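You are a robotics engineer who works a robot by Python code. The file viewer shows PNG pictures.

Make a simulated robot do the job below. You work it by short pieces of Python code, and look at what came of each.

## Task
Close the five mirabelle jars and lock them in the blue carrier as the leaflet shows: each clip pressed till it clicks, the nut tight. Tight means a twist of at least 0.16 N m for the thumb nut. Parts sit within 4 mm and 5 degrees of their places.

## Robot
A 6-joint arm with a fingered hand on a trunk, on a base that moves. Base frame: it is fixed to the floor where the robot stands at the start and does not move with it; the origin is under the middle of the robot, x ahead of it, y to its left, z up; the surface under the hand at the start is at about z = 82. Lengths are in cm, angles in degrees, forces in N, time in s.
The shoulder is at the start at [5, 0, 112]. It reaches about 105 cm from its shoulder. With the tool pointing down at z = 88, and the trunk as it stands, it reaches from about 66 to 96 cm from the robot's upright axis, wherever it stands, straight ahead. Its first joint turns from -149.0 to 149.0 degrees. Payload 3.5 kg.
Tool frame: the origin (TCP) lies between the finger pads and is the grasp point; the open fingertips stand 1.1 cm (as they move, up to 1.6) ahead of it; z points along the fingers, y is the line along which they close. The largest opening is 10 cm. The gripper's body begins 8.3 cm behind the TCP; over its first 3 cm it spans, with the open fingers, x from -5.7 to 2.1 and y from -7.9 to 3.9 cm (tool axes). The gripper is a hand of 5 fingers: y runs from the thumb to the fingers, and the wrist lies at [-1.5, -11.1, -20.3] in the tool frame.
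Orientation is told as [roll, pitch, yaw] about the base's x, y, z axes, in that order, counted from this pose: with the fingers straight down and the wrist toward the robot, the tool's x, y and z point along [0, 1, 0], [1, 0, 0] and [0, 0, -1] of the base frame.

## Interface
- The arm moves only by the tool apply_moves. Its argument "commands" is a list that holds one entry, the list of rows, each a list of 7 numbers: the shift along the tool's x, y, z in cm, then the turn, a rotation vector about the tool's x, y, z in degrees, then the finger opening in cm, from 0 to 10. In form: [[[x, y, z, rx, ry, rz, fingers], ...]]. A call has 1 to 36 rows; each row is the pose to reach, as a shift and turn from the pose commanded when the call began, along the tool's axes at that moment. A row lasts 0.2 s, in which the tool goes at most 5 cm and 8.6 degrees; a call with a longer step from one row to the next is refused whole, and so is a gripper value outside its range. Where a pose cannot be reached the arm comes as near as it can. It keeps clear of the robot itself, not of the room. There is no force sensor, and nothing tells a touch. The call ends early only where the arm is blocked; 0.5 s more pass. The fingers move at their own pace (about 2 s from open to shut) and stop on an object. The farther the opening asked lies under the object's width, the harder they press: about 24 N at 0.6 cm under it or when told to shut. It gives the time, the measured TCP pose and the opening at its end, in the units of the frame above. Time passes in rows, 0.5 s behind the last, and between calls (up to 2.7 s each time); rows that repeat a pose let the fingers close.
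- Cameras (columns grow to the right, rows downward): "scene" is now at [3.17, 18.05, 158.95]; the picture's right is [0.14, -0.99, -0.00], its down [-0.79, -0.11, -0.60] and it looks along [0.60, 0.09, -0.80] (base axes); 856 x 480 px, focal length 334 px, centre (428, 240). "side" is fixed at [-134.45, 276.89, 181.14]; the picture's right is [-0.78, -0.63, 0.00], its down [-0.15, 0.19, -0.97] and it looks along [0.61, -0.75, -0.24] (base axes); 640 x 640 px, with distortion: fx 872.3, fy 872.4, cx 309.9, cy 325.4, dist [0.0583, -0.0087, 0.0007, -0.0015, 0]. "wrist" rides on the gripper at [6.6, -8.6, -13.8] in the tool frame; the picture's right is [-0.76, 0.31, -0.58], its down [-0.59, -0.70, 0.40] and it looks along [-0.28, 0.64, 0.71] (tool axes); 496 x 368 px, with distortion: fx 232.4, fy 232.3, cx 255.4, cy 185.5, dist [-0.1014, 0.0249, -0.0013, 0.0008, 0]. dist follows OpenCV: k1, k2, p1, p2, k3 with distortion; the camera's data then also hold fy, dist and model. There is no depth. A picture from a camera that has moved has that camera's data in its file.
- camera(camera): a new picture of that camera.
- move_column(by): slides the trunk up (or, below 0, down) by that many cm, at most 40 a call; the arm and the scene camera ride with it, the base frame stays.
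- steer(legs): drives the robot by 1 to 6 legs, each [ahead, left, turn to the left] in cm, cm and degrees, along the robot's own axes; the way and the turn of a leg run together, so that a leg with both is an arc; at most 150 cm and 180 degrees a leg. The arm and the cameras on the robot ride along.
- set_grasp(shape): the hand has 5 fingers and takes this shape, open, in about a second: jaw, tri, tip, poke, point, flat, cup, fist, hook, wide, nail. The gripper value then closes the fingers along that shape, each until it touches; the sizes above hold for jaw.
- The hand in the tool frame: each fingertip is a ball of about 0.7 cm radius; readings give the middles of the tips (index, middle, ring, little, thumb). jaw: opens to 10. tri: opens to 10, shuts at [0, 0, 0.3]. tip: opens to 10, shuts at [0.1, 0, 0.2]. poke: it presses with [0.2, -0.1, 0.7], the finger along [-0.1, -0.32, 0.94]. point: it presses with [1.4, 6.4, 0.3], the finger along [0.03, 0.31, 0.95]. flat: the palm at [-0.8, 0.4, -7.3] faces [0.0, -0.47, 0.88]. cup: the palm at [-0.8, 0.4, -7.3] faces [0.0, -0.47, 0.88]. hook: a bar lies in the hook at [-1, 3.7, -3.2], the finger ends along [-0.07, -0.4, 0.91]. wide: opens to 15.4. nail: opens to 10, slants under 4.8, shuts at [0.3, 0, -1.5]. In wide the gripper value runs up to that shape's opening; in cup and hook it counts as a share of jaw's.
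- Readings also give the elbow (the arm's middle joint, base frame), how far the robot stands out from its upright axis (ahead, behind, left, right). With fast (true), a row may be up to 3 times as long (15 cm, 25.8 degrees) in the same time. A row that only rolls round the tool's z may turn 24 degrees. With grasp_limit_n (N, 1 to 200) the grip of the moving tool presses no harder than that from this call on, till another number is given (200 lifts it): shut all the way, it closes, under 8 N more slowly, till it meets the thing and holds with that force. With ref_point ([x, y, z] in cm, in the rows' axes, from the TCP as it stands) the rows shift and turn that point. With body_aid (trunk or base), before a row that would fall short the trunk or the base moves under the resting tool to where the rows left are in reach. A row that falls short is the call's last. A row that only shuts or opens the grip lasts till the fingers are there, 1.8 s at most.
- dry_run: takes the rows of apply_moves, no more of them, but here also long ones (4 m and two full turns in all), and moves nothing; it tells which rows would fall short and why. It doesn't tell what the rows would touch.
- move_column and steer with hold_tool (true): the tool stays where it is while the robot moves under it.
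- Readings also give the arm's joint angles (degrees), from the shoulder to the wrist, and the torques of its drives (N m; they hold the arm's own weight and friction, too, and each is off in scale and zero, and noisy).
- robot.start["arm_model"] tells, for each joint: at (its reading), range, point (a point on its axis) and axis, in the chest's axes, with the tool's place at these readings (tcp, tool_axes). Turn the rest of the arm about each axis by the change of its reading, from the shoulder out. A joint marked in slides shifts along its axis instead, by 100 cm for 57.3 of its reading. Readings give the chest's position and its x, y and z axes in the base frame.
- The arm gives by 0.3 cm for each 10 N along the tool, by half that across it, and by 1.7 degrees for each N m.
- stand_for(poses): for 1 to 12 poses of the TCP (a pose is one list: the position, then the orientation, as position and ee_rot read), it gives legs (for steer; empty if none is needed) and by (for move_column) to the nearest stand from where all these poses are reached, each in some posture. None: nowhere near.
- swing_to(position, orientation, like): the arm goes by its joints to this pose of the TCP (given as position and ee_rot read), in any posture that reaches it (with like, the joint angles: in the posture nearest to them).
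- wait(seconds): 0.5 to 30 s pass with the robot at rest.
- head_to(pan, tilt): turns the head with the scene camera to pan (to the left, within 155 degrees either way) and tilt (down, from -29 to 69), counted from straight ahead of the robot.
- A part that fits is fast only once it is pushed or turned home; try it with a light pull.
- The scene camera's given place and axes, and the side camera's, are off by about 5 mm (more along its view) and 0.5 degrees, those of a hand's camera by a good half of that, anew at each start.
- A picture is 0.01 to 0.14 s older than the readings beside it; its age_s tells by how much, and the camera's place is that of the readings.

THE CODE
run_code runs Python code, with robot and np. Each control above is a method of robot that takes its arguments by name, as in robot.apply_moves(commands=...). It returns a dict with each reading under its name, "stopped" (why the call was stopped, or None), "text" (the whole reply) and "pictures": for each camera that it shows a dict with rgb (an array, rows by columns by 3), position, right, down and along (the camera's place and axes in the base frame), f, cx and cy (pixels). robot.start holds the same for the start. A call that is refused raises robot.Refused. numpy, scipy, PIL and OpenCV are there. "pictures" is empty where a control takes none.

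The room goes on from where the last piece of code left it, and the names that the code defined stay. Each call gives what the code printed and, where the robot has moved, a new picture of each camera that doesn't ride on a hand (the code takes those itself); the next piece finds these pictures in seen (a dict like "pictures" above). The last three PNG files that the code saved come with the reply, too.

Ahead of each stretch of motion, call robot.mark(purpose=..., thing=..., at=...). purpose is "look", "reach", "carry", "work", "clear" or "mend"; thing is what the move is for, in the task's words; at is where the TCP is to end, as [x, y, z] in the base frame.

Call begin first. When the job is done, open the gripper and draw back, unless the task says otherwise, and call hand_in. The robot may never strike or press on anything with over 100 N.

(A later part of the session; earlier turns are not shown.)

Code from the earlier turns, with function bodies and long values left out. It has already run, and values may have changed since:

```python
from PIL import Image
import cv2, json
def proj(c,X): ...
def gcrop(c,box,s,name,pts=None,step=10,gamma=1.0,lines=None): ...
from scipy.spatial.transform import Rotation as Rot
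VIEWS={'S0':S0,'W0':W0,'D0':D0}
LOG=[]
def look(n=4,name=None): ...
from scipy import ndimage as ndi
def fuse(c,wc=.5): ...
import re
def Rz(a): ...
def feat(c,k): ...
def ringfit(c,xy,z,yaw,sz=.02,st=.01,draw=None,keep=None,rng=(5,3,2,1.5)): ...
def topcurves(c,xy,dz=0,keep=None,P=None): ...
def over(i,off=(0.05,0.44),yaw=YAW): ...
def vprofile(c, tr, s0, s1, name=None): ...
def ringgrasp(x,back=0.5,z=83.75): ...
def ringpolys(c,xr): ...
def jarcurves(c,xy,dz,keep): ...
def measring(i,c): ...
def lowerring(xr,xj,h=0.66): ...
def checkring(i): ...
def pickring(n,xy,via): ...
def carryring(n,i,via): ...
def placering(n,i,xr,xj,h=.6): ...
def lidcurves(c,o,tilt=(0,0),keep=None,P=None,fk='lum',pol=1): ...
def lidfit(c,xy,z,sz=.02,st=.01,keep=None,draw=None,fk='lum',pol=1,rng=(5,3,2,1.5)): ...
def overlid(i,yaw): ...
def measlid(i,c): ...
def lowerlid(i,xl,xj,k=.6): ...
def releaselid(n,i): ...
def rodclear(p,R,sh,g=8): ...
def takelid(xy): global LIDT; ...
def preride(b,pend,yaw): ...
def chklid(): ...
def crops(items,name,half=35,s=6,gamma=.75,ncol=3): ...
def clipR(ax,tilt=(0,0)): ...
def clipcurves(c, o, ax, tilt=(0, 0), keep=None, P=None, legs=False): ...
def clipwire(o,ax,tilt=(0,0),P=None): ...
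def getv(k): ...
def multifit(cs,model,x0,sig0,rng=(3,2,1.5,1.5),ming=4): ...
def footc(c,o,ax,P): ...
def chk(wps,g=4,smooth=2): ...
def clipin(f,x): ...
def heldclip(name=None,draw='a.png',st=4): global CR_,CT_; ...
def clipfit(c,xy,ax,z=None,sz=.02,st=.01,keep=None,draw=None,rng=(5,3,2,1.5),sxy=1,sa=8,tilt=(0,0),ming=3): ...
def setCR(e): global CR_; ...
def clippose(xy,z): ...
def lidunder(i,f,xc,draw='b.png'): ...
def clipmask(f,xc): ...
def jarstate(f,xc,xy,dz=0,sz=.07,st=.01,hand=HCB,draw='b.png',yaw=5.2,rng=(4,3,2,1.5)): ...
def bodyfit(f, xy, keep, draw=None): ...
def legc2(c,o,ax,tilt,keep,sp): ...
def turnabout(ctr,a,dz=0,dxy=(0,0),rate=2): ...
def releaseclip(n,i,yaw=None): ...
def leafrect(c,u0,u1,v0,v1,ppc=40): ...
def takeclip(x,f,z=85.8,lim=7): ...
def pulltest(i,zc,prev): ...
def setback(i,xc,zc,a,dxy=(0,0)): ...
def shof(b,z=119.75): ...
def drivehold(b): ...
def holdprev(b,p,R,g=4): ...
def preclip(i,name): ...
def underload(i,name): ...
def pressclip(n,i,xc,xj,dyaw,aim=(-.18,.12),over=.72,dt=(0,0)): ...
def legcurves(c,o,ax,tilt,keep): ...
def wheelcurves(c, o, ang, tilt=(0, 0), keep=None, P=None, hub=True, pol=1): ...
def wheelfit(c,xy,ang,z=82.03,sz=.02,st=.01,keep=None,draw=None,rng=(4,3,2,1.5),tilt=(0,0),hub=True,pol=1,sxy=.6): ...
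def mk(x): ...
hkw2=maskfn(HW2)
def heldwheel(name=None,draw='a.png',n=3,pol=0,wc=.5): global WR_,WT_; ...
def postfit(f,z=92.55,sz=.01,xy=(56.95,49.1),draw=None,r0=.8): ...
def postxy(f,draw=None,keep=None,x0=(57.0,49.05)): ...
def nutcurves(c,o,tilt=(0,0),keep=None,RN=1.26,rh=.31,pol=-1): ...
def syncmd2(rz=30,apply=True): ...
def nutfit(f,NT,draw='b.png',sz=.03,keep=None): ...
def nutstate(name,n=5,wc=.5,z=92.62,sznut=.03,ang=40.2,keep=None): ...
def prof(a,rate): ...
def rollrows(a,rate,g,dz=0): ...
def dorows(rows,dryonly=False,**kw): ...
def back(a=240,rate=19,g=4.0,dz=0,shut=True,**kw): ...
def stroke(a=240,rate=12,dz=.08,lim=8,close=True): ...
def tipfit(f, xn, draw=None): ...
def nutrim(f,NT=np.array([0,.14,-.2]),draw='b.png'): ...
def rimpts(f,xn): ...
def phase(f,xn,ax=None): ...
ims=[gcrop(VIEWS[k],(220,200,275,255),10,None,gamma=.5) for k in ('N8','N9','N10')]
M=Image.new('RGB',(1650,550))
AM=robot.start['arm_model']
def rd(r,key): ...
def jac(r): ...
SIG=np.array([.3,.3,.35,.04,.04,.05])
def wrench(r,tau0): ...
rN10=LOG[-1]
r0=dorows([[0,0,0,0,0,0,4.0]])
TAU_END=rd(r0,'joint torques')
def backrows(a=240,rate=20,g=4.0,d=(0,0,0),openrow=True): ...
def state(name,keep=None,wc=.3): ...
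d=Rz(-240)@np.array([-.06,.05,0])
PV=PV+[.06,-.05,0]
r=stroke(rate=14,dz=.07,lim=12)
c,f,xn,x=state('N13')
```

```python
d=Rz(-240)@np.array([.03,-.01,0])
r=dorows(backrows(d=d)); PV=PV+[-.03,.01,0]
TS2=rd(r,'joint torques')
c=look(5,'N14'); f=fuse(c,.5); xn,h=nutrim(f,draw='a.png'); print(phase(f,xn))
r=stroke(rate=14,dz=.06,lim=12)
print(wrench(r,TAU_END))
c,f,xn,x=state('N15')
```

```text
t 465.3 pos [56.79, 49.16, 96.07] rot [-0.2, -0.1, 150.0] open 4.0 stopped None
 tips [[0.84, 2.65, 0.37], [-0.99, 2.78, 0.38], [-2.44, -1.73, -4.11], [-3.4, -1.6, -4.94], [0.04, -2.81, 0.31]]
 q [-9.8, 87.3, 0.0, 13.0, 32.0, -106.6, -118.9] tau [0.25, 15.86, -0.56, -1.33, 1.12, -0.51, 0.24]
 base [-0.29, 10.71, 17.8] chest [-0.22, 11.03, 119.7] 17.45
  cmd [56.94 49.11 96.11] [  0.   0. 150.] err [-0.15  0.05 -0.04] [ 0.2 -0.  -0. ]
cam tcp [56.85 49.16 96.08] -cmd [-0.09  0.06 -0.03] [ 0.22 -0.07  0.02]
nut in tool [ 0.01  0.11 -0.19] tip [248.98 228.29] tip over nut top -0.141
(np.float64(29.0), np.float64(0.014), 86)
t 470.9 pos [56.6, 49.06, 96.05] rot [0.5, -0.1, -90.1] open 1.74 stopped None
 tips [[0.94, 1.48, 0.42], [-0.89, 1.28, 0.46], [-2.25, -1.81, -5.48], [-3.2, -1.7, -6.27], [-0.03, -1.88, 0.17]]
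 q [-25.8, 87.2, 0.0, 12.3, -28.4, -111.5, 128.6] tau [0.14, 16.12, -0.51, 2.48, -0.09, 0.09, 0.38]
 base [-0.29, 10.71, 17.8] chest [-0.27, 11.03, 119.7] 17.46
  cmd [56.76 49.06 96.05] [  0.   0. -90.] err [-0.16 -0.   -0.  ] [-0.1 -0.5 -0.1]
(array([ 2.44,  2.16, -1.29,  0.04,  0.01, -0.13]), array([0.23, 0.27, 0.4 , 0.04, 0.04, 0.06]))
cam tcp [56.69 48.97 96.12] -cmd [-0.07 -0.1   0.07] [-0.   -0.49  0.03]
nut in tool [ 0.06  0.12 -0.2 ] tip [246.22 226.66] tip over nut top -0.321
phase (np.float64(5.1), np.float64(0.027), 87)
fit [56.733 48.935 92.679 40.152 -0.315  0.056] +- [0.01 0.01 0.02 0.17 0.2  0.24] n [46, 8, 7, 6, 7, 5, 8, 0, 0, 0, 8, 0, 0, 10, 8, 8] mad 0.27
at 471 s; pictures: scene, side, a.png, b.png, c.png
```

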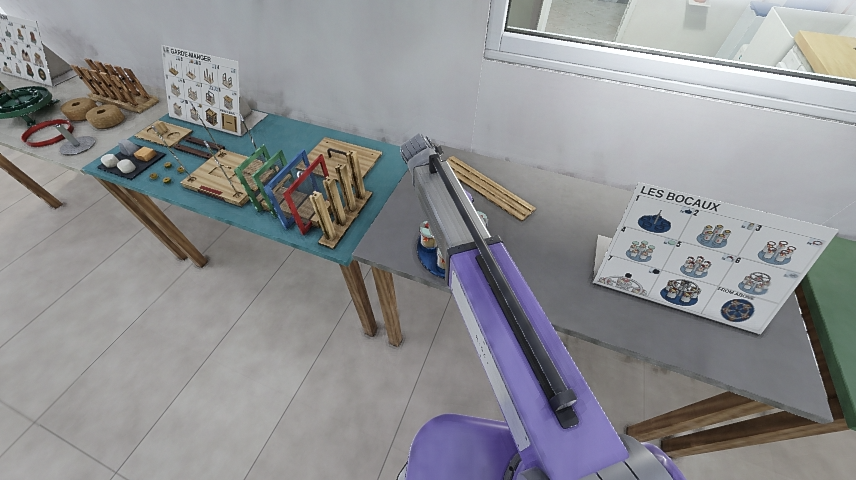

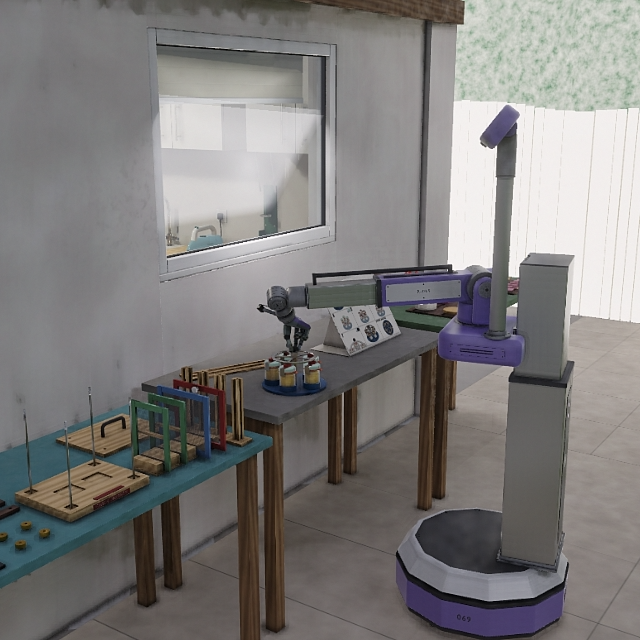

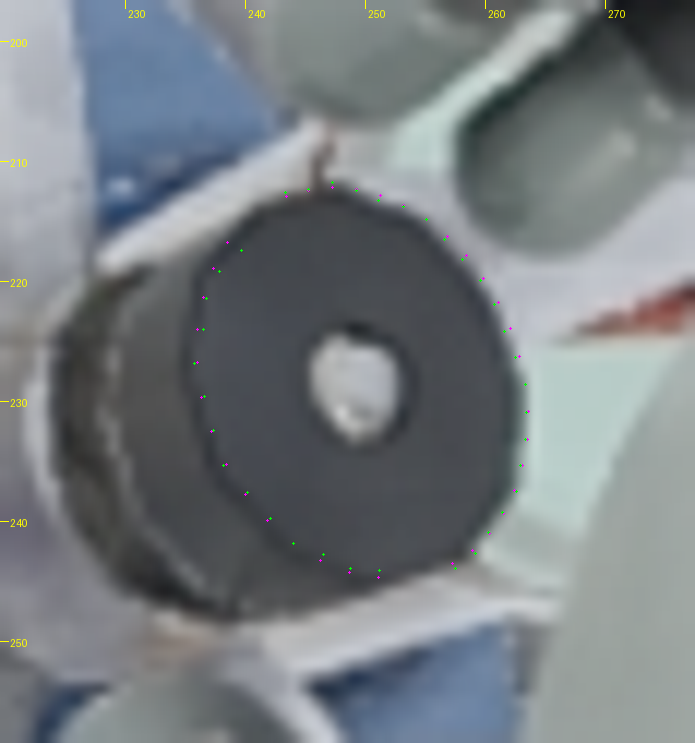

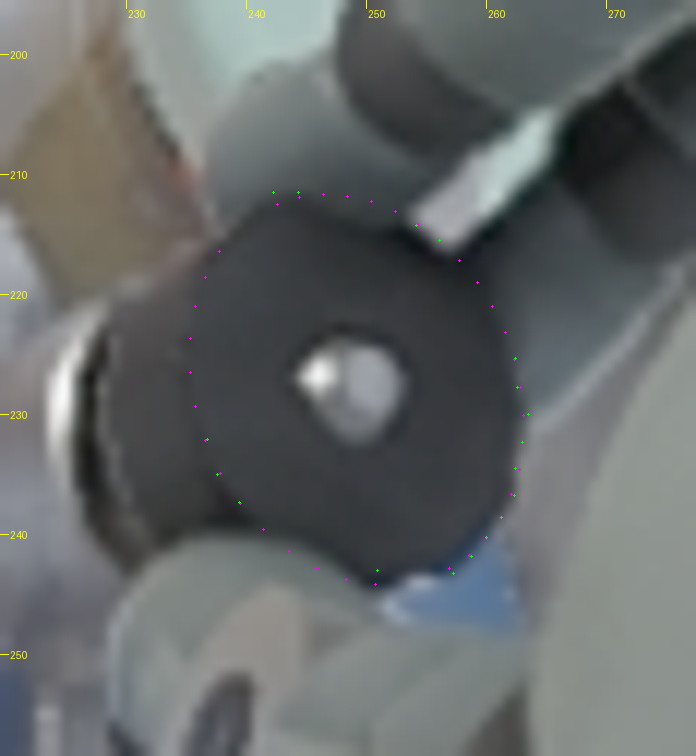

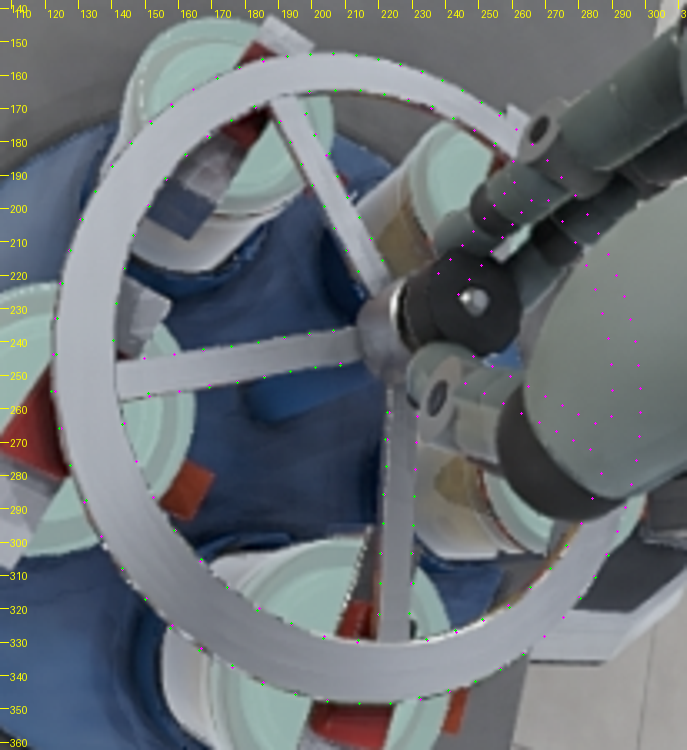

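```python
def links(r):
    q=rd(r,'joint angles'); C=rd(r,'chest axes').T; Rm=np.eye(3); t=np.zeros(3); ax=[];pt=[];RS=[];PS=[]
    for i in range(7):
        a=Rm@np.array(AM['axis'][i]); p=Rm@np.array(AM['point'][i])+t; ax.append(C@a); pt.append(C@p); d=q[i]-AM['at'][i]
        if AM['slides'][i]: t=t+a*d*100/57.3
        elif np.linalg.norm(a)>.5:
            Q=Rot.from_rotvec(a/np.linalg.norm(a)*np.radians(d)).as_matrix(); Rm=Q@Rm; t=Q@(t-p)+p
        RS.append(C@Rm); PS.append(C@(Rm@np.array(AM['point'][i])+t))
    return ax,pt,RS,PS
def regs(r,i):
    ax,pt,RS,PS=links(r); z=np.array([0,0,1.]); o=[1.]
    if AM['slides'][i]: return np.array([1,ax[i]@z*10])
    for k in range(i,7):
        if k==2: continue
        o.append(ax[i]@np.cross((PS[k]-pt[i])/100,z)*10)
        o+= [ax[i]@np.cross(RS[k][:,j]*.1,z)*10 for j in range(3)]
    return np.array(o)
LL=[r for r in LOG if 'joint torques' in r['text'] and 'chest axes' in r['text']]
free=[r for r in LL if r['opening']>2.2 and np.hypot(r['position'][0]-56.9,r['position'][1]-49)>0 ]
# readings with an empty, open hand only
def isfree(i):
    r=LL[i]; return (r['opening']>3.6 and any(abs(r['opening']-v)<.25 for v in (4.0,4.6,7,7.5,8,8.5,9,10)))
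free=[LL[i] for i in range(len(LL)) if isfree(i)]+[VIEWS[k]['rd'] for k in ('N3','N4','N5','N6')]
print(len(LL),len(free))
GM={}
for i in (0,1,3,4,5,6):
    X=np.array([regs(r,i) for r in free]); y=np.array([rd(r,'joint torques')[i] for r in free]); w=np.ones(len(y)); sg=SIG[(0,1,3,4,5,6).index(i)]
    for it in range(8):
        b=np.linalg.solve((X*w[:,None]).T@X+np.eye(X.shape[1])*(sg/3)**2,(X*w[:,None]).T@y); e=y-X@b; w=1/(1+(e/(1.5*sg))**2)
    GM[i]=b; print(i,'mad',np.median(np.abs(e)).round(3),'last',e[-12:].round(2))
def tau0(r):
    t=np.zeros(7)
    for i in GM: t[i]=regs(r,i)@GM[i]
    return t
for k in ('N4','N5','N6','N7','N8','N9','N10','N11','N12','N13','N14','N15'):
    r=VIEWS[k]['rd']; print(k,wrench(r,tau0(r))[0],(rd(r,'joint torques')-tau0(r)).round(2))
```

```text
219 99
0 mad 0.197 last [-0.23  0.11  0.    0.6   0.49 -0.15  0.36  0.36  0.1  -0.03 -0.44  0.37]
1 mad 0.25 last [-0.06 -0.18  0.37 -0.5   0.1   0.04  0.4  -0.19  0.   -0.31  0.02  0.1 ]
3 mad 0.257 last [-0.48 -0.23  0.19  0.15  0.08  0.09 -0.69 -0.73  0.07  0.74  0.09  0.46]
4 mad 0.039 last [ 0.04  0.02 -0.09  0.03 -0.01 -0.   -0.07  0.01 -0.03  0.06  0.   -0.03]
5 mad 0.043 last [-0.04 -0.01 -0.12  0.05 -0.08 -0.03 -0.13  0.08 -0.05  0.01  0.03  0.04]
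6 mad 0.03 last [ 0.02  0.04  0.05 -0.1   0.08 -0.01 -0.05 -0.01  0.02 -0.04 -0.04 -0.01]
N4 [ 0.18  0.37 -0.19 -0.    0.03  0.07] [-0.03 -0.31 -0.97  0.74  0.06  0.01 -0.04]
N5 [ 0.01  0.27 -0.21 -0.01 -0.01  0.06] [-0.44  0.02 -1.    0.09  0.    0.03 -0.04]
N6 [ 0.46 -0.12  0.2   0.01  0.01  0.01] [ 0.37  0.1  -0.61  0.46 -0.03  0.04 -0.01]
N7 [-1.61 -1.98 -2.48  0.02 -0.01 -0.06] [ 0.73 -2.1  -0.94 -2.51 -0.41 -0.33  0.08]
N8 [-1.12 -1.57 -2.94  0.03 -0.07  0.03] [ 0.   -2.08 -0.78 -2.87  0.17 -0.1   0.04]
N9 [ 0.01 -0.42  0.53  0.    0.02 -0.07] [ 0.49  0.1  -0.53  0.08 -0.01 -0.08  0.08]
N10 [-2.53  1.83 -0.25 -0.    0.01 -0.03] [-1.78 -0.29 -0.56 -0.48  0.66 -0.22 -0.1 ]
N11 [-0.09  0.07  0.19 -0.01  0.    0.01] [-0.15  0.04 -0.59  0.09 -0.   -0.03 -0.01]
N12 [-0.03 -0.71  0.62  0.01 -0.02  0.05] [ 0.36  0.4  -0.62 -0.69 -0.07 -0.13 -0.05]
N13 [ 2.23 -0.4  -0.73  0.03 -0.01 -0.02] [ 1.35  0.14 -0.98  0.96 -0.27  0.43  0.1 ]
N14 [-0.16 -0.04 -0.36  0.04 -0.02 -0.07] [ 0.36 -0.19 -0.56 -0.73  0.01  0.08 -0.01]
N15 [ 2.35  2.3  -0.97  0.03  0.01 -0.13] [ 0.25  0.45 -0.51  3.13  0.15  0.75  0.13]
at 471 s; pictures: none, as the robot has not moved
```

```python
r=dorows(backrows())
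c=look(5,'N16'); f=fuse(c,.5); xn,h=nutrim(f,draw='a.png'); print(phase(f,xn), wrench(r,tau0(r))[0])
r=stroke(a=45,rate=9,dz=.01,lim=18)
print(wrench(r,tau0(r))[0])
c,f,xn,x=state('N17')
```

```text
t 475.4 pos [56.96, 48.97, 96.18] rot [-0.2, 0.1, 150.0] open 3.85 stopped None
 tips [[0.97, 2.66, 0.39], [-0.9, 2.73, 0.41], [-2.37, -1.67, -4.13], [-3.31, -1.64, -4.93], [0.05, -2.78, 0.29]]
 q [-9.7, 87.3, 0.0, 12.9, 31.9, -106.6, -118.9] tau [-0.2, 15.68, -0.94, -0.66, 1.05, -0.59, 0.32]
 base [-0.29, 10.71, 17.8] chest [-0.29, 11.08, 119.74] 17.45
  cmd [56.94 49.11 96.05] [  0.   0. 150.] err [ 0.02 -0.14  0.13] [ 0.1 -0.2  0. ]
cam tcp [57.07 49.16 96.09] -cmd [0.13 0.05 0.04] [ 0.2  -0.24  0.03]
nut in tool [-0.07  0.1  -0.19] tip [250.59 229.42] tip over nut top -0.068
(np.float64(3.2), np.float64(0.013), 92) [-0.18 -0.11 -0.45 -0.01  0.   -0.06]
t 478.0 pos [56.9, 49.09, 96.0] rot [0.1, -0.1, 104.9] open 1.64 stopped None
 tips [[0.93, 1.51, 0.43], [-0.89, 1.26, 0.29], [-2.22, -1.82, -5.48], [-3.19, -1.7, -6.27], [0.03, -1.83, 0.18]]
 q [-7.2, 86.9, 0.0, 8.4, 37.0, -81.7, -84.1] tau [0.84, 16.39, -0.58, -1.02, 1.17, -0.12, 0.2]
 base [-0.29, 10.71, 17.8] chest [-0.29, 11.09, 119.73] 17.45
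  cmd [56.97 49.03 96.04] [  0.   0. 105.] err [-0.07  0.06 -0.04] [ 0.1  0.1 -0.1]
[ 0.76 -1.4   2.58  0.   -0.01  0.04]
cam tcp [56.9  49.04 95.96] -cmd [-0.07  0.01 -0.08] [-0.01 -0.03 -0.01]
nut in tool [-0.04  0.08 -0.2 ] tip [249.22 230.81] tip over nut top -0.233
phase (np.float64(27.2), np.float64(0.014), 92)
fit [56.838 48.981 92.623 40.245  0.039 -0.106] +- [0.01 0.01 0.02 0.15 0.22 0.2 ] n [47, 1, 0, 0, 10, 7, 3, 6, 8, 5, 9, 7, 8, 4, 5, 3] mad 0.34
at 478 s; pictures: scene, side, a.png, b.png, c.png
```

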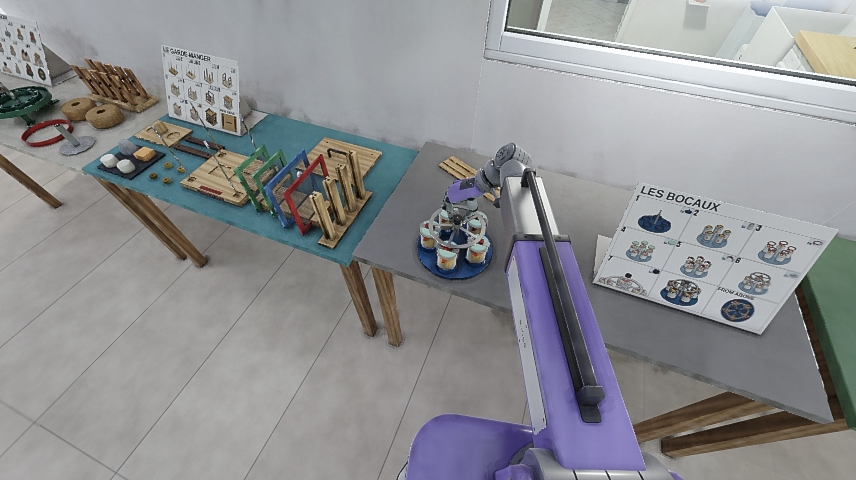

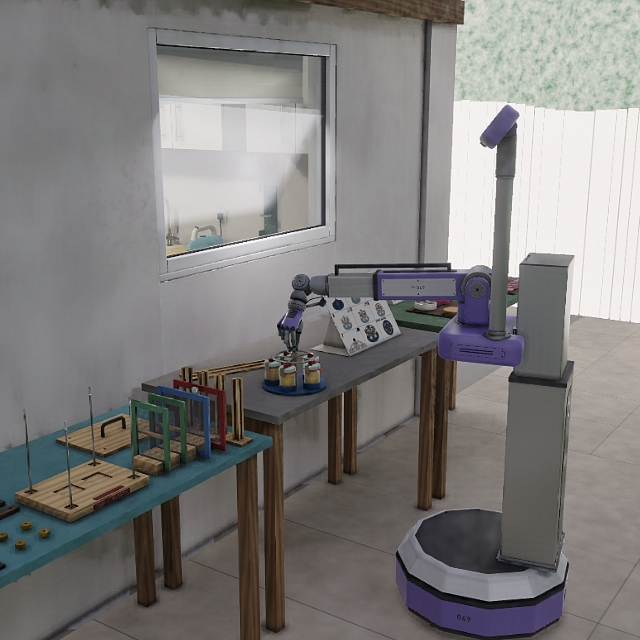

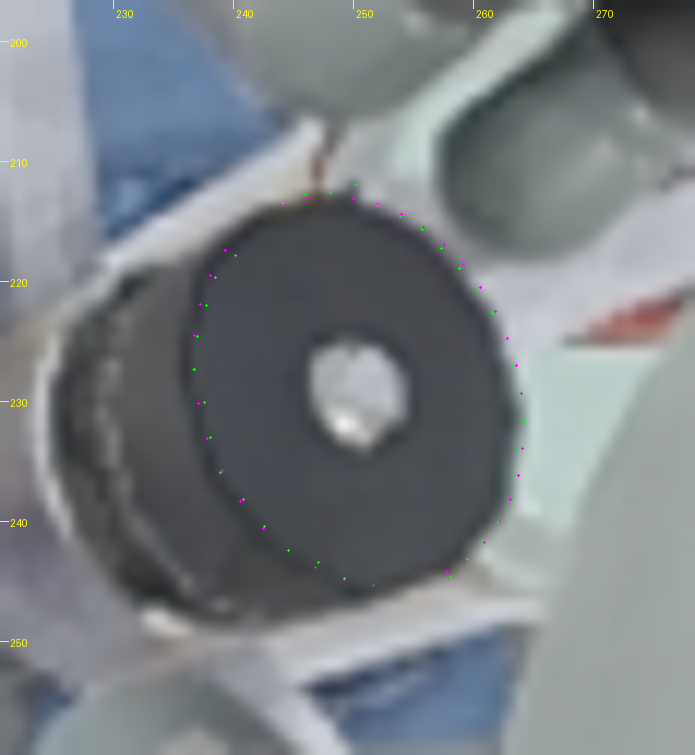

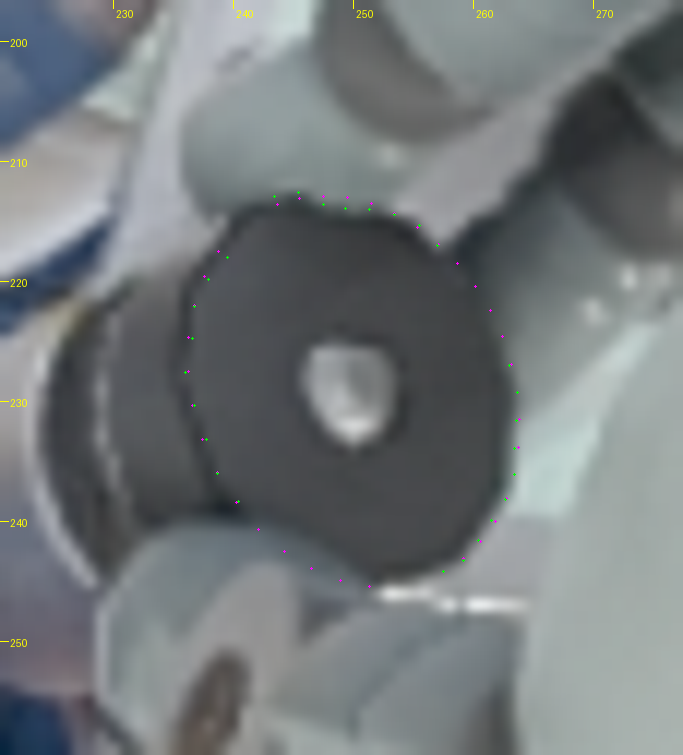

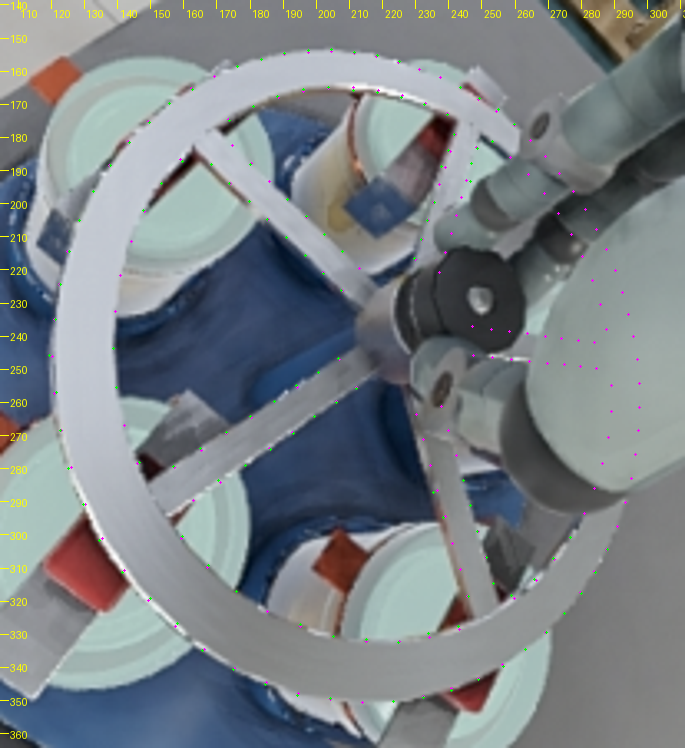

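```python
def turnon(a,rate=12,dz=None,name=None,**kw):
    dz=a/360*.1 if dz is None else dz
    r=dorows(rollrows(a,rate,0,dz),**kw); w=wrench(r,tau0(r))[0]; print('wrench',w)
    c=look(5,name); f=fuse(c,.3); xn,h=nutrim(f); ph=phase(f,xn); print('phase',ph); return r,w,ph,f
r,w,ph,f=turnon(100,dz=.08,name='N18')
```

```text
t 480.4 pos [56.89, 48.84, 95.84] rot [0.3, -0.4, 5.0] open 1.64 stopped None
 tips [[0.87, 1.52, 0.44], [-0.82, 1.3, 0.28], [-2.22, -1.82, -5.48], [-3.19, -1.7, -6.27], [-0.03, -1.65, 0.29]]
 q [-21.7, 86.3, 0.0, 3.2, -23.8, -56.2, 42.3] tau [-1.74, 13.26, -0.84, -3.26, 0.5, 0.17, 0.26]
 base [-0.29, 10.71, 17.7] chest [-0.29, 11.09, 119.74] 17.45
  cmd [56.84 48.93 95.96] [0. 0. 5.] err [ 0.05 -0.09 -0.12] [ 0.3 -0.4  0. ]
wrench [-3.44  0.88  0.99  0.    0.    0.01]
cam tcp [56.97 48.82 95.97] -cmd [ 0.13 -0.12  0.01] [ 0.38 -0.27  0.  ]
nut in tool [-0.    0.07 -0.2 ] tip [248.88 229.64] tip over nut top -0.186
phase (np.float64(29.8), np.float64(0.019), 64)
at 480 s; pictures: scene, side, b.png
```

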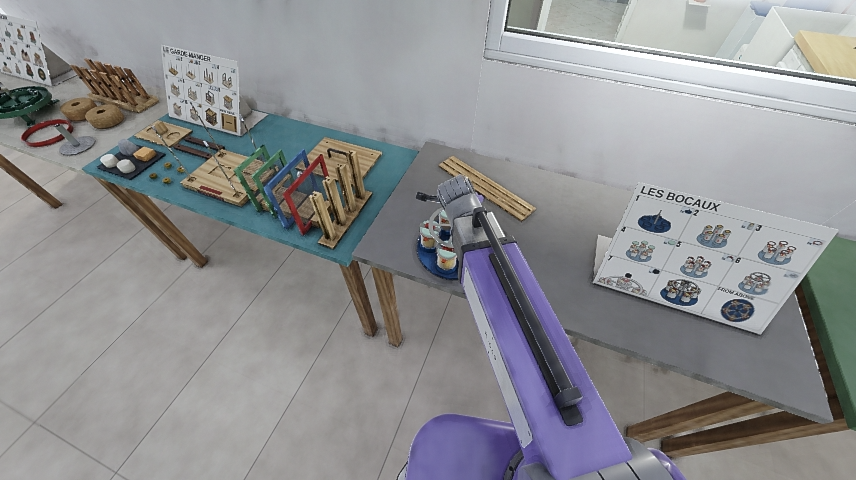

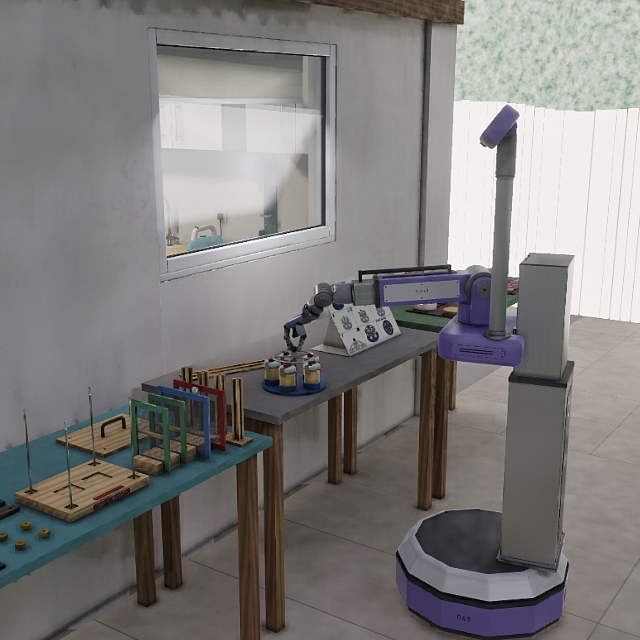

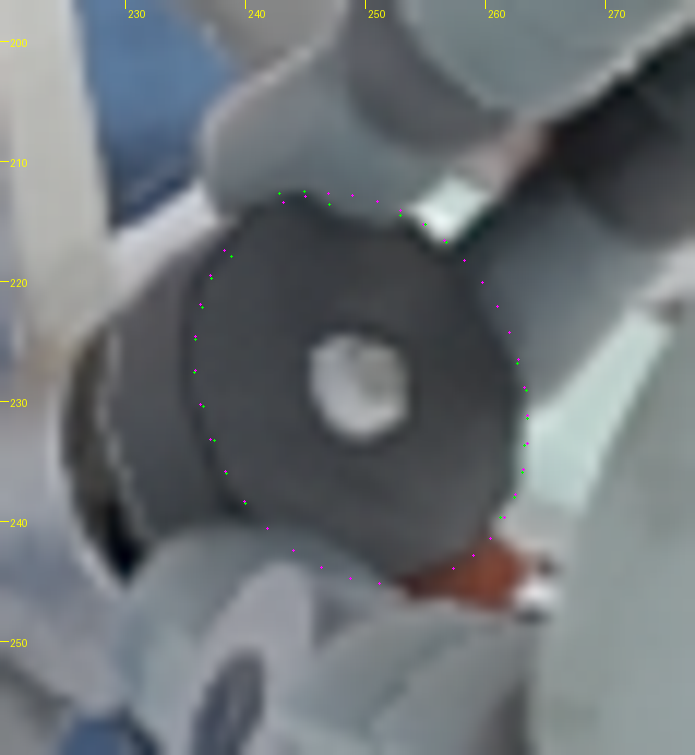

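```python
r,w,ph,f=turnon(95,dz=.03,name='N19')
ks=('N8','N10','N13','N15','N19')
ims=[gcrop(VIEWS[k],(215,205,270,255),7,None,gamma=.55) for k in ks]; M=Image.new('RGB',(385*5,350))
for i,im in enumerate(ims): M.paste(im,(385*i,0))
M.save('a.png')
```

```text
t 482.5 pos [56.67, 49.01, 96.01] rot [0.3, -0.1, -90.0] open 1.57 stopped None
 tips [[1.08, 1.55, 0.34], [-0.83, 1.22, 0.47], [-2.22, -1.82, -5.48], [-3.19, -1.7, -6.27], [-0.03, -1.65, 0.29]]
 q [-25.8, 87.1, 0.0, 12.3, -28.5, -111.5, 128.4] tau [-0.55, 17.21, -0.86, 2.49, -0.13, 0.12, 0.31]
 base [-0.3, 10.71, 17.8] chest [-0.33, 11.01, 119.82] 17.46
  cmd [56.76 49.06 95.93] [  0.   0. -90.] err [-0.09 -0.05  0.08] [-0.1 -0.3  0. ]
wrench [ 2.14  2.98  0.64  0.03 -0.   -0.01]
cam tcp [56.64 49.02 95.85] -cmd [-0.12 -0.05 -0.08] [-0.07 -0.39  0.12]
nut in tool [ 0.08  0.06 -0.2 ] tip [246.18 226.68] tip over nut top -0.253
phase (np.float64(26.4), np.float64(0.017), 82)
at 482 s; pictures: scene, side, b.png, a.png
```

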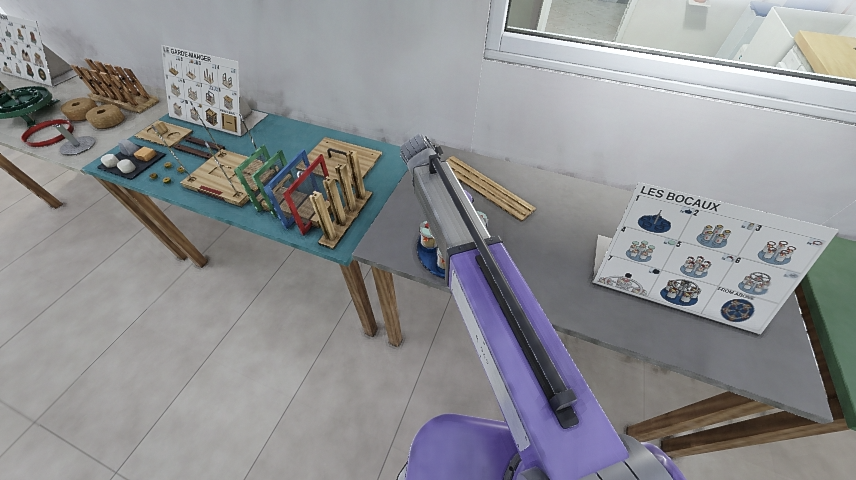

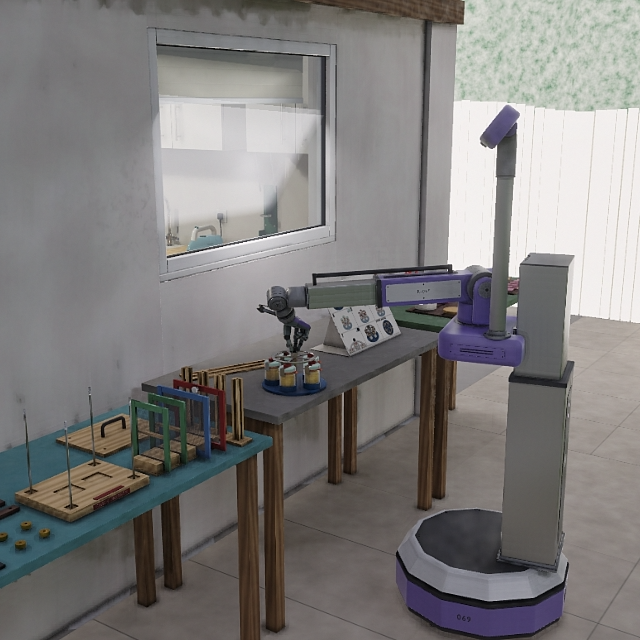

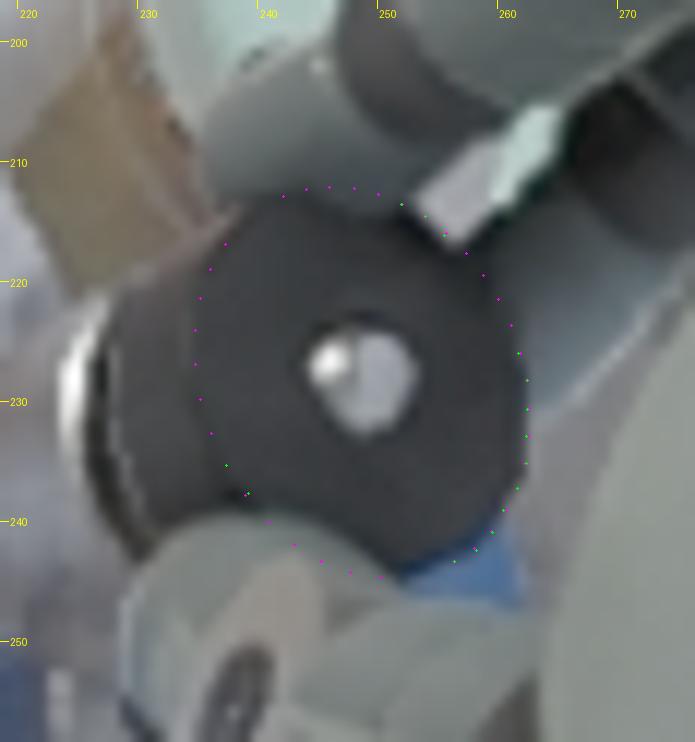

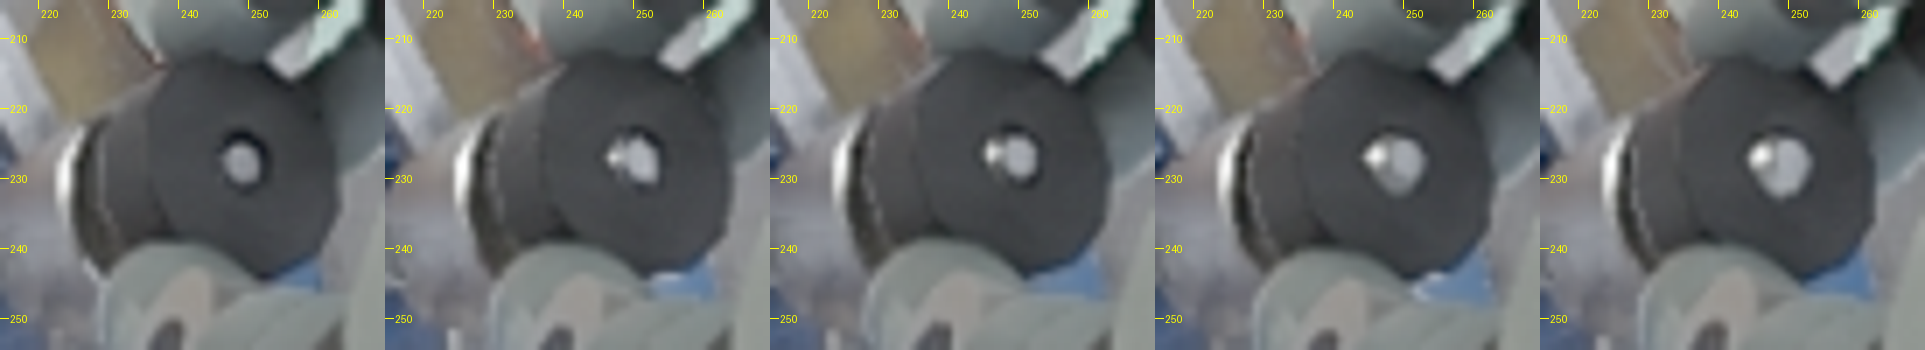

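```python
r=dorows(backrows())
c=look(5,'N20'); f=fuse(c,.5); xn,h=nutrim(f,draw='a.png'); print(phase(f,xn), wrench(r,tau0(r))[0])
r=stroke(a=80,rate=11,dz=.04,lim=18)
print(wrench(r,tau0(r))[0])
c,f,xn,x=state('N21')
```

```text
t 486.8 pos [57.02, 49.14, 95.93] rot [0.1, -0.1, 150.3] open 4.0 stopped None
 tips [[0.96, 2.68, 0.35], [-0.92, 2.78, 0.42], [-2.44, -1.7, -4.1], [-3.22, -1.56, -4.84], [0.01, -2.83, 0.12]]
 q [-9.8, 87.2, 0.0, 13.0, 31.8, -106.7, -118.9] tau [-0.31, 16.18, -0.37, -0.96, 1.12, -0.71, 0.29]
 base [-0.29, 10.71, 17.8] chest [-0.24, 11.11, 119.72] 17.45
  cmd [56.94 49.11 95.93] [  0.   0. 150.] err [0.08 0.03 0.  ] [-0.   0.1  0.3]
cam tcp [56.94 49.15 95.92] -cmd [ 0.    0.05 -0.01] [-0.09  0.06  0.15]
nut in tool [-0.07  0.17 -0.2 ] tip [249.92 230.13] tip over nut top -0.241
(np.float64(27.1), np.float64(0.015), 89) [-0.37 -0.15  0.33 -0.01  0.   -0.01]
t 490.4 pos [56.9, 49.02, 95.74] rot [0.2, -0.2, 70.0] open 1.75 stopped None
 tips [[0.86, 1.58, 0.4], [-0.96, 1.37, 0.36], [-2.31, -1.91, -5.55], [-3.19, -1.69, -6.3], [-0.01, -1.73, 0.21]]
 q [-9.4, 86.3, 0.0, 4.7, 28.5, -60.5, -51.6] tau [0.39, 13.69, -0.46, -0.53, 1.04, 0.47, 0.17]
 base [-0.29, 10.71, 17.8] chest [-0.27, 11.1, 119.72] 17.45
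  cmd [56.95 48.97 95.89] [ 0.  0. 70.] err [-0.05  0.05 -0.15] [0.3 0.1 0. ]
[ 0.81  0.31  0.32  0.03 -0.01  0.05]
cam tcp [56.98 48.81 95.97] -cmd [ 0.03 -0.16  0.08] [ 0.24 -0.15 -0.1 ]
nut in tool [-0.14  0.17 -0.2 ] tip [250.92 228.34] tip over nut top -0.107
phase (np.float64(20.4), np.float64(0.013), 85)
fit [56.902 48.939 92.651 40.38  -0.131  0.003] +- [0.01 0.01 0.02 0.18 0.19 0.25] n [41, 5, 1, 0, 8, 6, 6, 8, 7, 6, 9, 7, 4, 0, 0, 0] mad 0.27
at 490 s; pictures: scene, side, a.png, b.png, c.png
```

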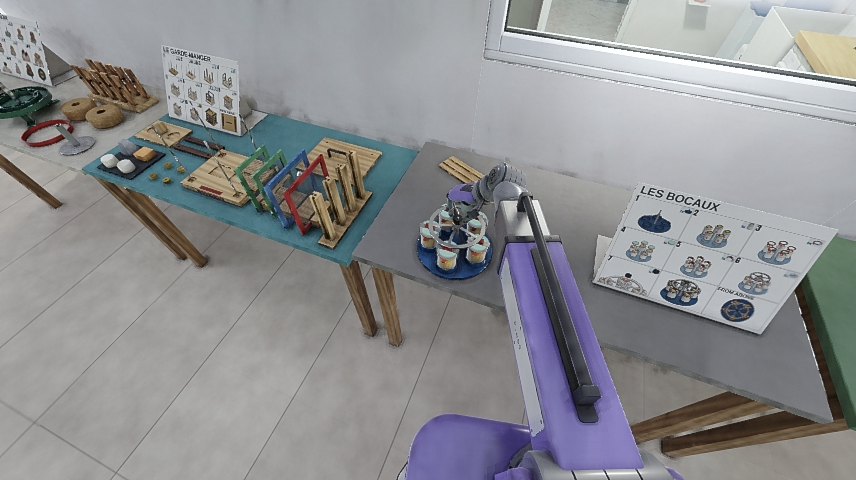

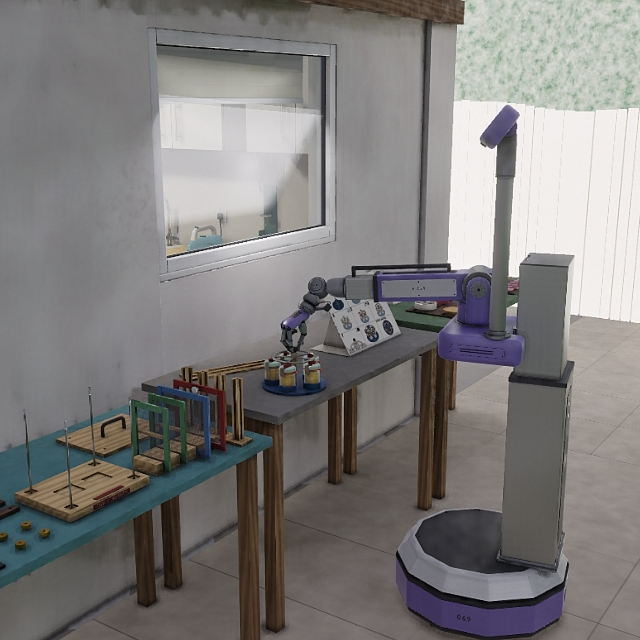

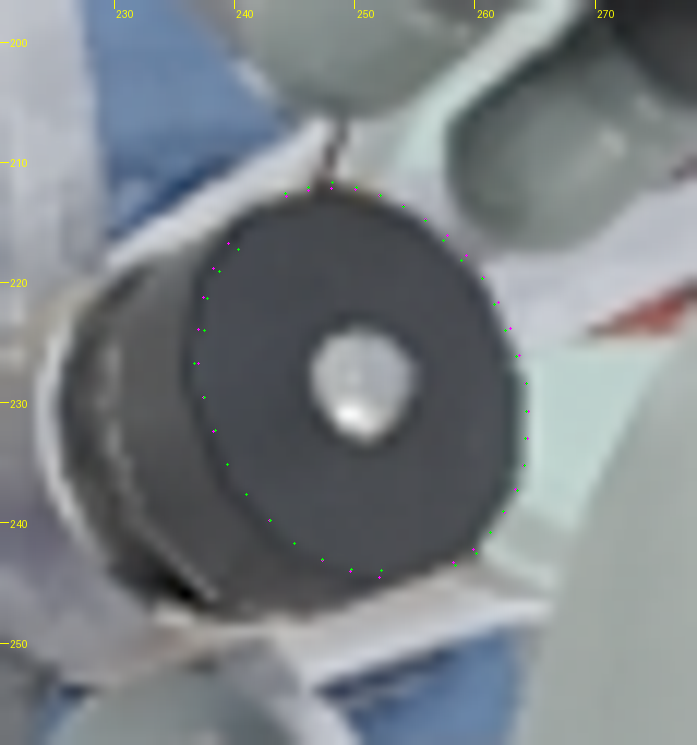

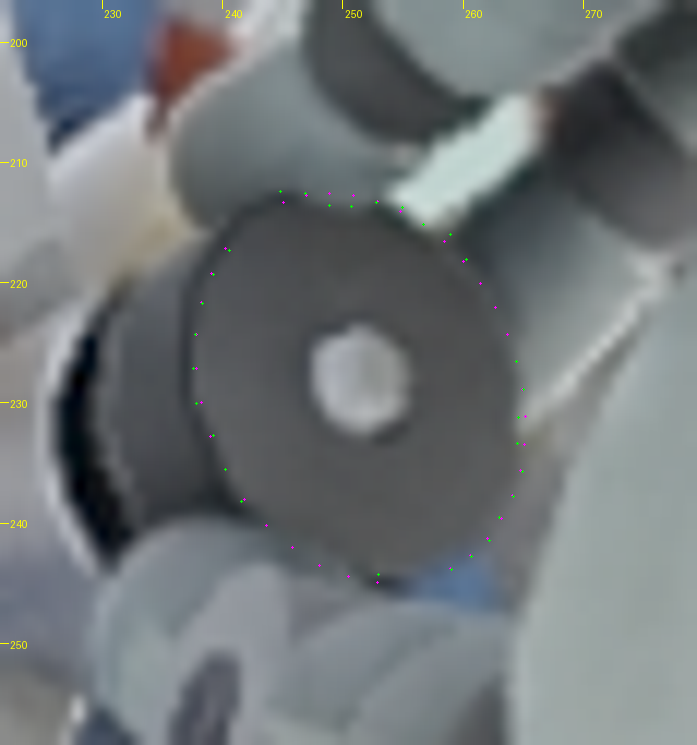

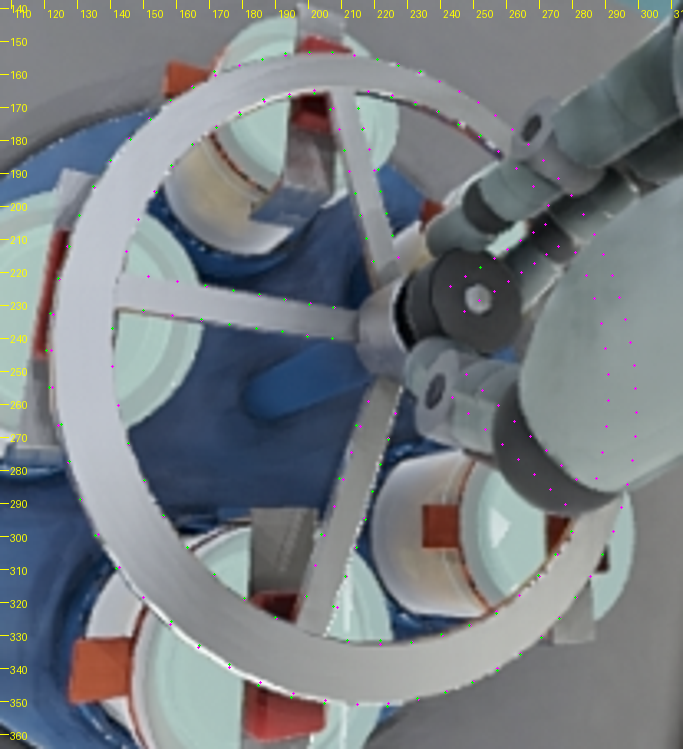

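```python
ph0=20.4
for k,nm in enumerate(('N22','N23')):
    r,w,ph,f=turnon(80,dz=.02,name=nm)
    dph=(ph[0]-ph0+15)%30-15; ph0=ph[0]; print('dph',dph)
    if w[5]<-.13 or abs(dph)>5: break
```

```text
t 492.4 pos [56.86, 49.0, 95.74] rot [0.3, -0.2, -9.9] open 1.44 stopped None
 tips [[0.91, 1.38, 0.42], [-0.91, 1.35, 0.35], [-2.31, -1.91, -5.55], [-3.19, -1.69, -6.3], [-0.08, -1.74, 0.22]]
 q [-24.3, 86.3, 0.0, 4.1, -31.5, -64.6, 60.1] tau [0.58, 13.15, -0.71, -4.76, -0.32, -0.6, 0.06]
 base [-0.29, 10.71, 17.8] chest [-0.25, 11.16, 119.72] 17.45
  cmd [56.82 48.94 95.87] [  0.   0. -10.] err [ 0.04  0.06 -0.13] [ 0.3 -0.2  0.1]
wrench [-2.64 -2.84  0.81 -0.    0.02  0.05]
cam tcp [56.8  48.98 95.78] -cmd [-0.02  0.04 -0.09] [ 0.19 -0.17  0.06]
nut in tool [-0.12  0.15 -0.2 ] tip [251.34 230.47] tip over nut top -0.131
phase (np.float64(24.7), np.float64(0.019), 82)
dph 4.300000000000001
t 494.4 pos [56.84, 49.08, 95.85] rot [0.0, -0.1, -90.3] open 1.44 stopped None
 tips [[0.91, 1.38, 0.42], [-0.91, 1.35, 0.35], [-2.31, -1.91, -5.55], [-3.19, -1.69, -6.3], [0.03, -1.67, 0.16]]
 q [-25.7, 87.1, 0.0, 12.4, -28.2, -111.8, 128.6] tau [-2.3, 15.96, -1.04, -1.81, 0.66, -0.78, 0.1]
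 base [-0.29, 10.71, 17.8] chest [-0.23, 11.1, 119.72] 17.45
  cmd [56.76 49.06 95.85] [  0.   0. -90.] err [ 0.08  0.02 -0.  ] [-0.1  0.  -0.3]
wrench [-3.12  2.65 -0.06  0.05 -0.01  0.05]
cam tcp [56.83 49.04 95.88] -cmd [ 0.07 -0.02  0.03] [-0.01 -0.01 -0.39]
nut in tool [-0.08  0.17 -0.2 ] tip [248.3  226.91] tip over nut top -0.266
phase (np.float64(26.0), np.float64(0.017), 89)
dph 1.3000000000000007
at 494 s; pictures: scene, side, b.png
```

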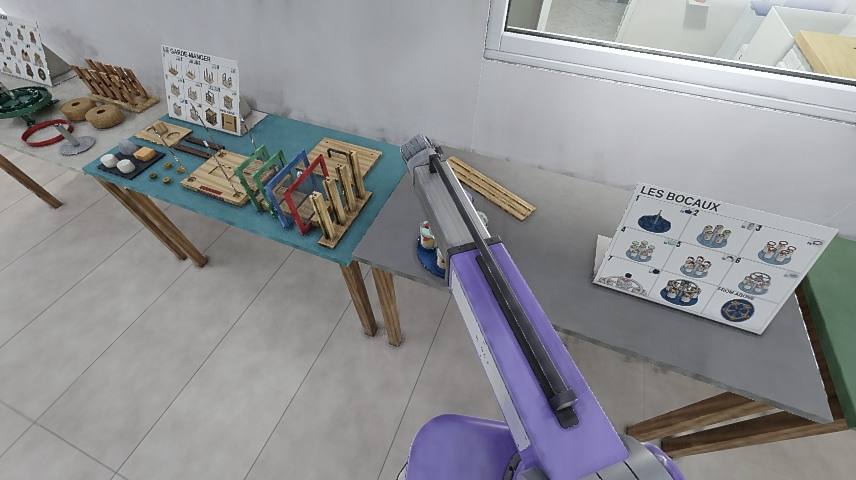

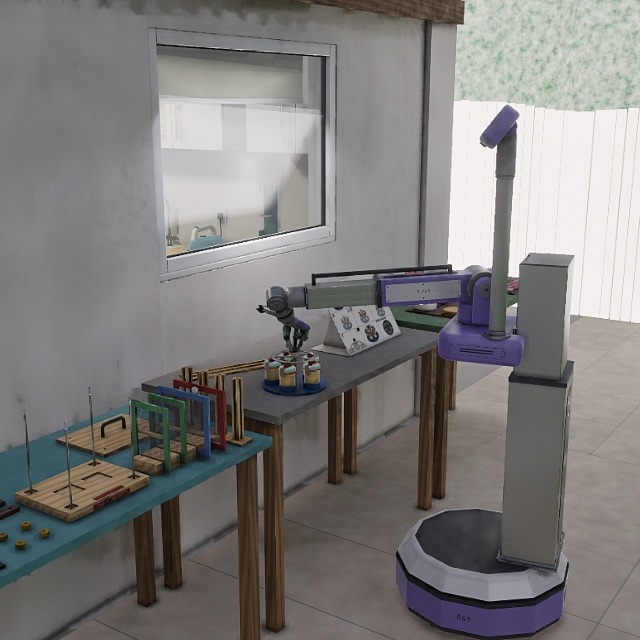

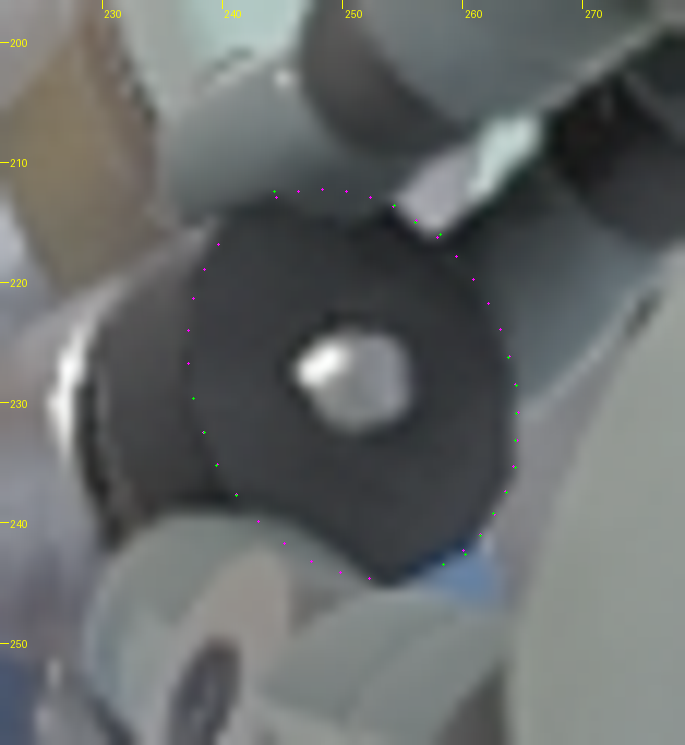

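```python
r=dorows(backrows())
c=look(5,'N24'); f=fuse(c,.5); xn,h=nutrim(f,draw='a.png'); ph=phase(f,xn); print(ph, wrench(r,tau0(r))[0]); ph0=ph[0]
r=stroke(a=80,rate=11,dz=.02,lim=18)
w=wrench(r,tau0(r))[0]; print(w)
c,f,xn,x=state('N25')
```

```text
t 498.7 pos [56.97, 49.03, 95.88] rot [-0.1, 0.0, 150.2] open 4.19 stopped None
 tips [[0.8, 2.74, 0.46], [-0.95, 2.76, 0.33], [-2.27, -1.77, -4.16], [-3.29, -1.61, -4.95], [-0.02, -2.73, 0.3]]
 q [-9.8, 87.1, 0.0, 13.0, 31.9, -106.6, -119.0] tau [-0.34, 15.93, -0.31, -0.81, 1.07, -0.56, 0.3]
 base [-0.29, 10.71, 17.8] chest [-0.24, 11.11, 119.72] 17.45
  cmd [56.94 49.11 95.85] [  0.   0. 150.] err [ 0.03 -0.08  0.03] [ 0.1 -0.   0.2]
cam tcp [57.   49.12 95.74] -cmd [ 0.06  0.01 -0.11] [-0.02  0.01  0.28]
nut in tool [-0.01  0.22 -0.2 ] tip [251.28 228.11] tip over nut top -0.01
(np.float64(24.6), np.float64(0.018), 84) [-0.1   0.03 -0.32 -0.01 -0.01 -0.05]
t 502.1 pos [57.29, 48.96, 95.82] rot [0.1, -0.3, 70.2] open 1.42 stopped None
 tips [[0.96, 1.44, 0.45], [-0.95, 1.14, 0.24], [-2.32, -1.9, -5.54], [-3.17, -1.67, -6.34], [-0.67, -1.45, 0.05]]
 q [-9.3, 86.3, 0.0, 4.8, 28.6, -60.6, -52.0] tau [-0.37, 14.47, -0.98, -6.13, 1.54, -0.23, 0.52]
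 base [-0.28, 10.71, 17.7] chest [-0.07, 11.07, 119.67] 17.45
  cmd [56.95 48.97 95.83] [ 0.  0. 70.] err [ 0.34 -0.01 -0.01] [ 0.3 -0.   0.2]
[-4.   -0.99  3.69  0.04 -0.04 -0.28]
cam tcp [57.07 48.92 95.82] -cmd [ 0.13 -0.05 -0.01] [ 0.21 -0.12  0.27]
nut in tool [ 0.09  0.14 -0.2 ] tip [248.56 227.51] tip over nut top -0.117
phase (np.float64(28.7), np.float64(0.015), 93)
fit [56.868 48.973 92.65  40.167 -0.159 -0.067] +- [0.01 0.01 0.02 0.19 0.2  0.25] n [40, 4, 0, 0, 10, 5, 5, 8, 8, 6, 8, 8, 5, 0, 0, 0] mad 0.28
at 502 s; pictures: scene, side, a.png, b.png, c.png
```

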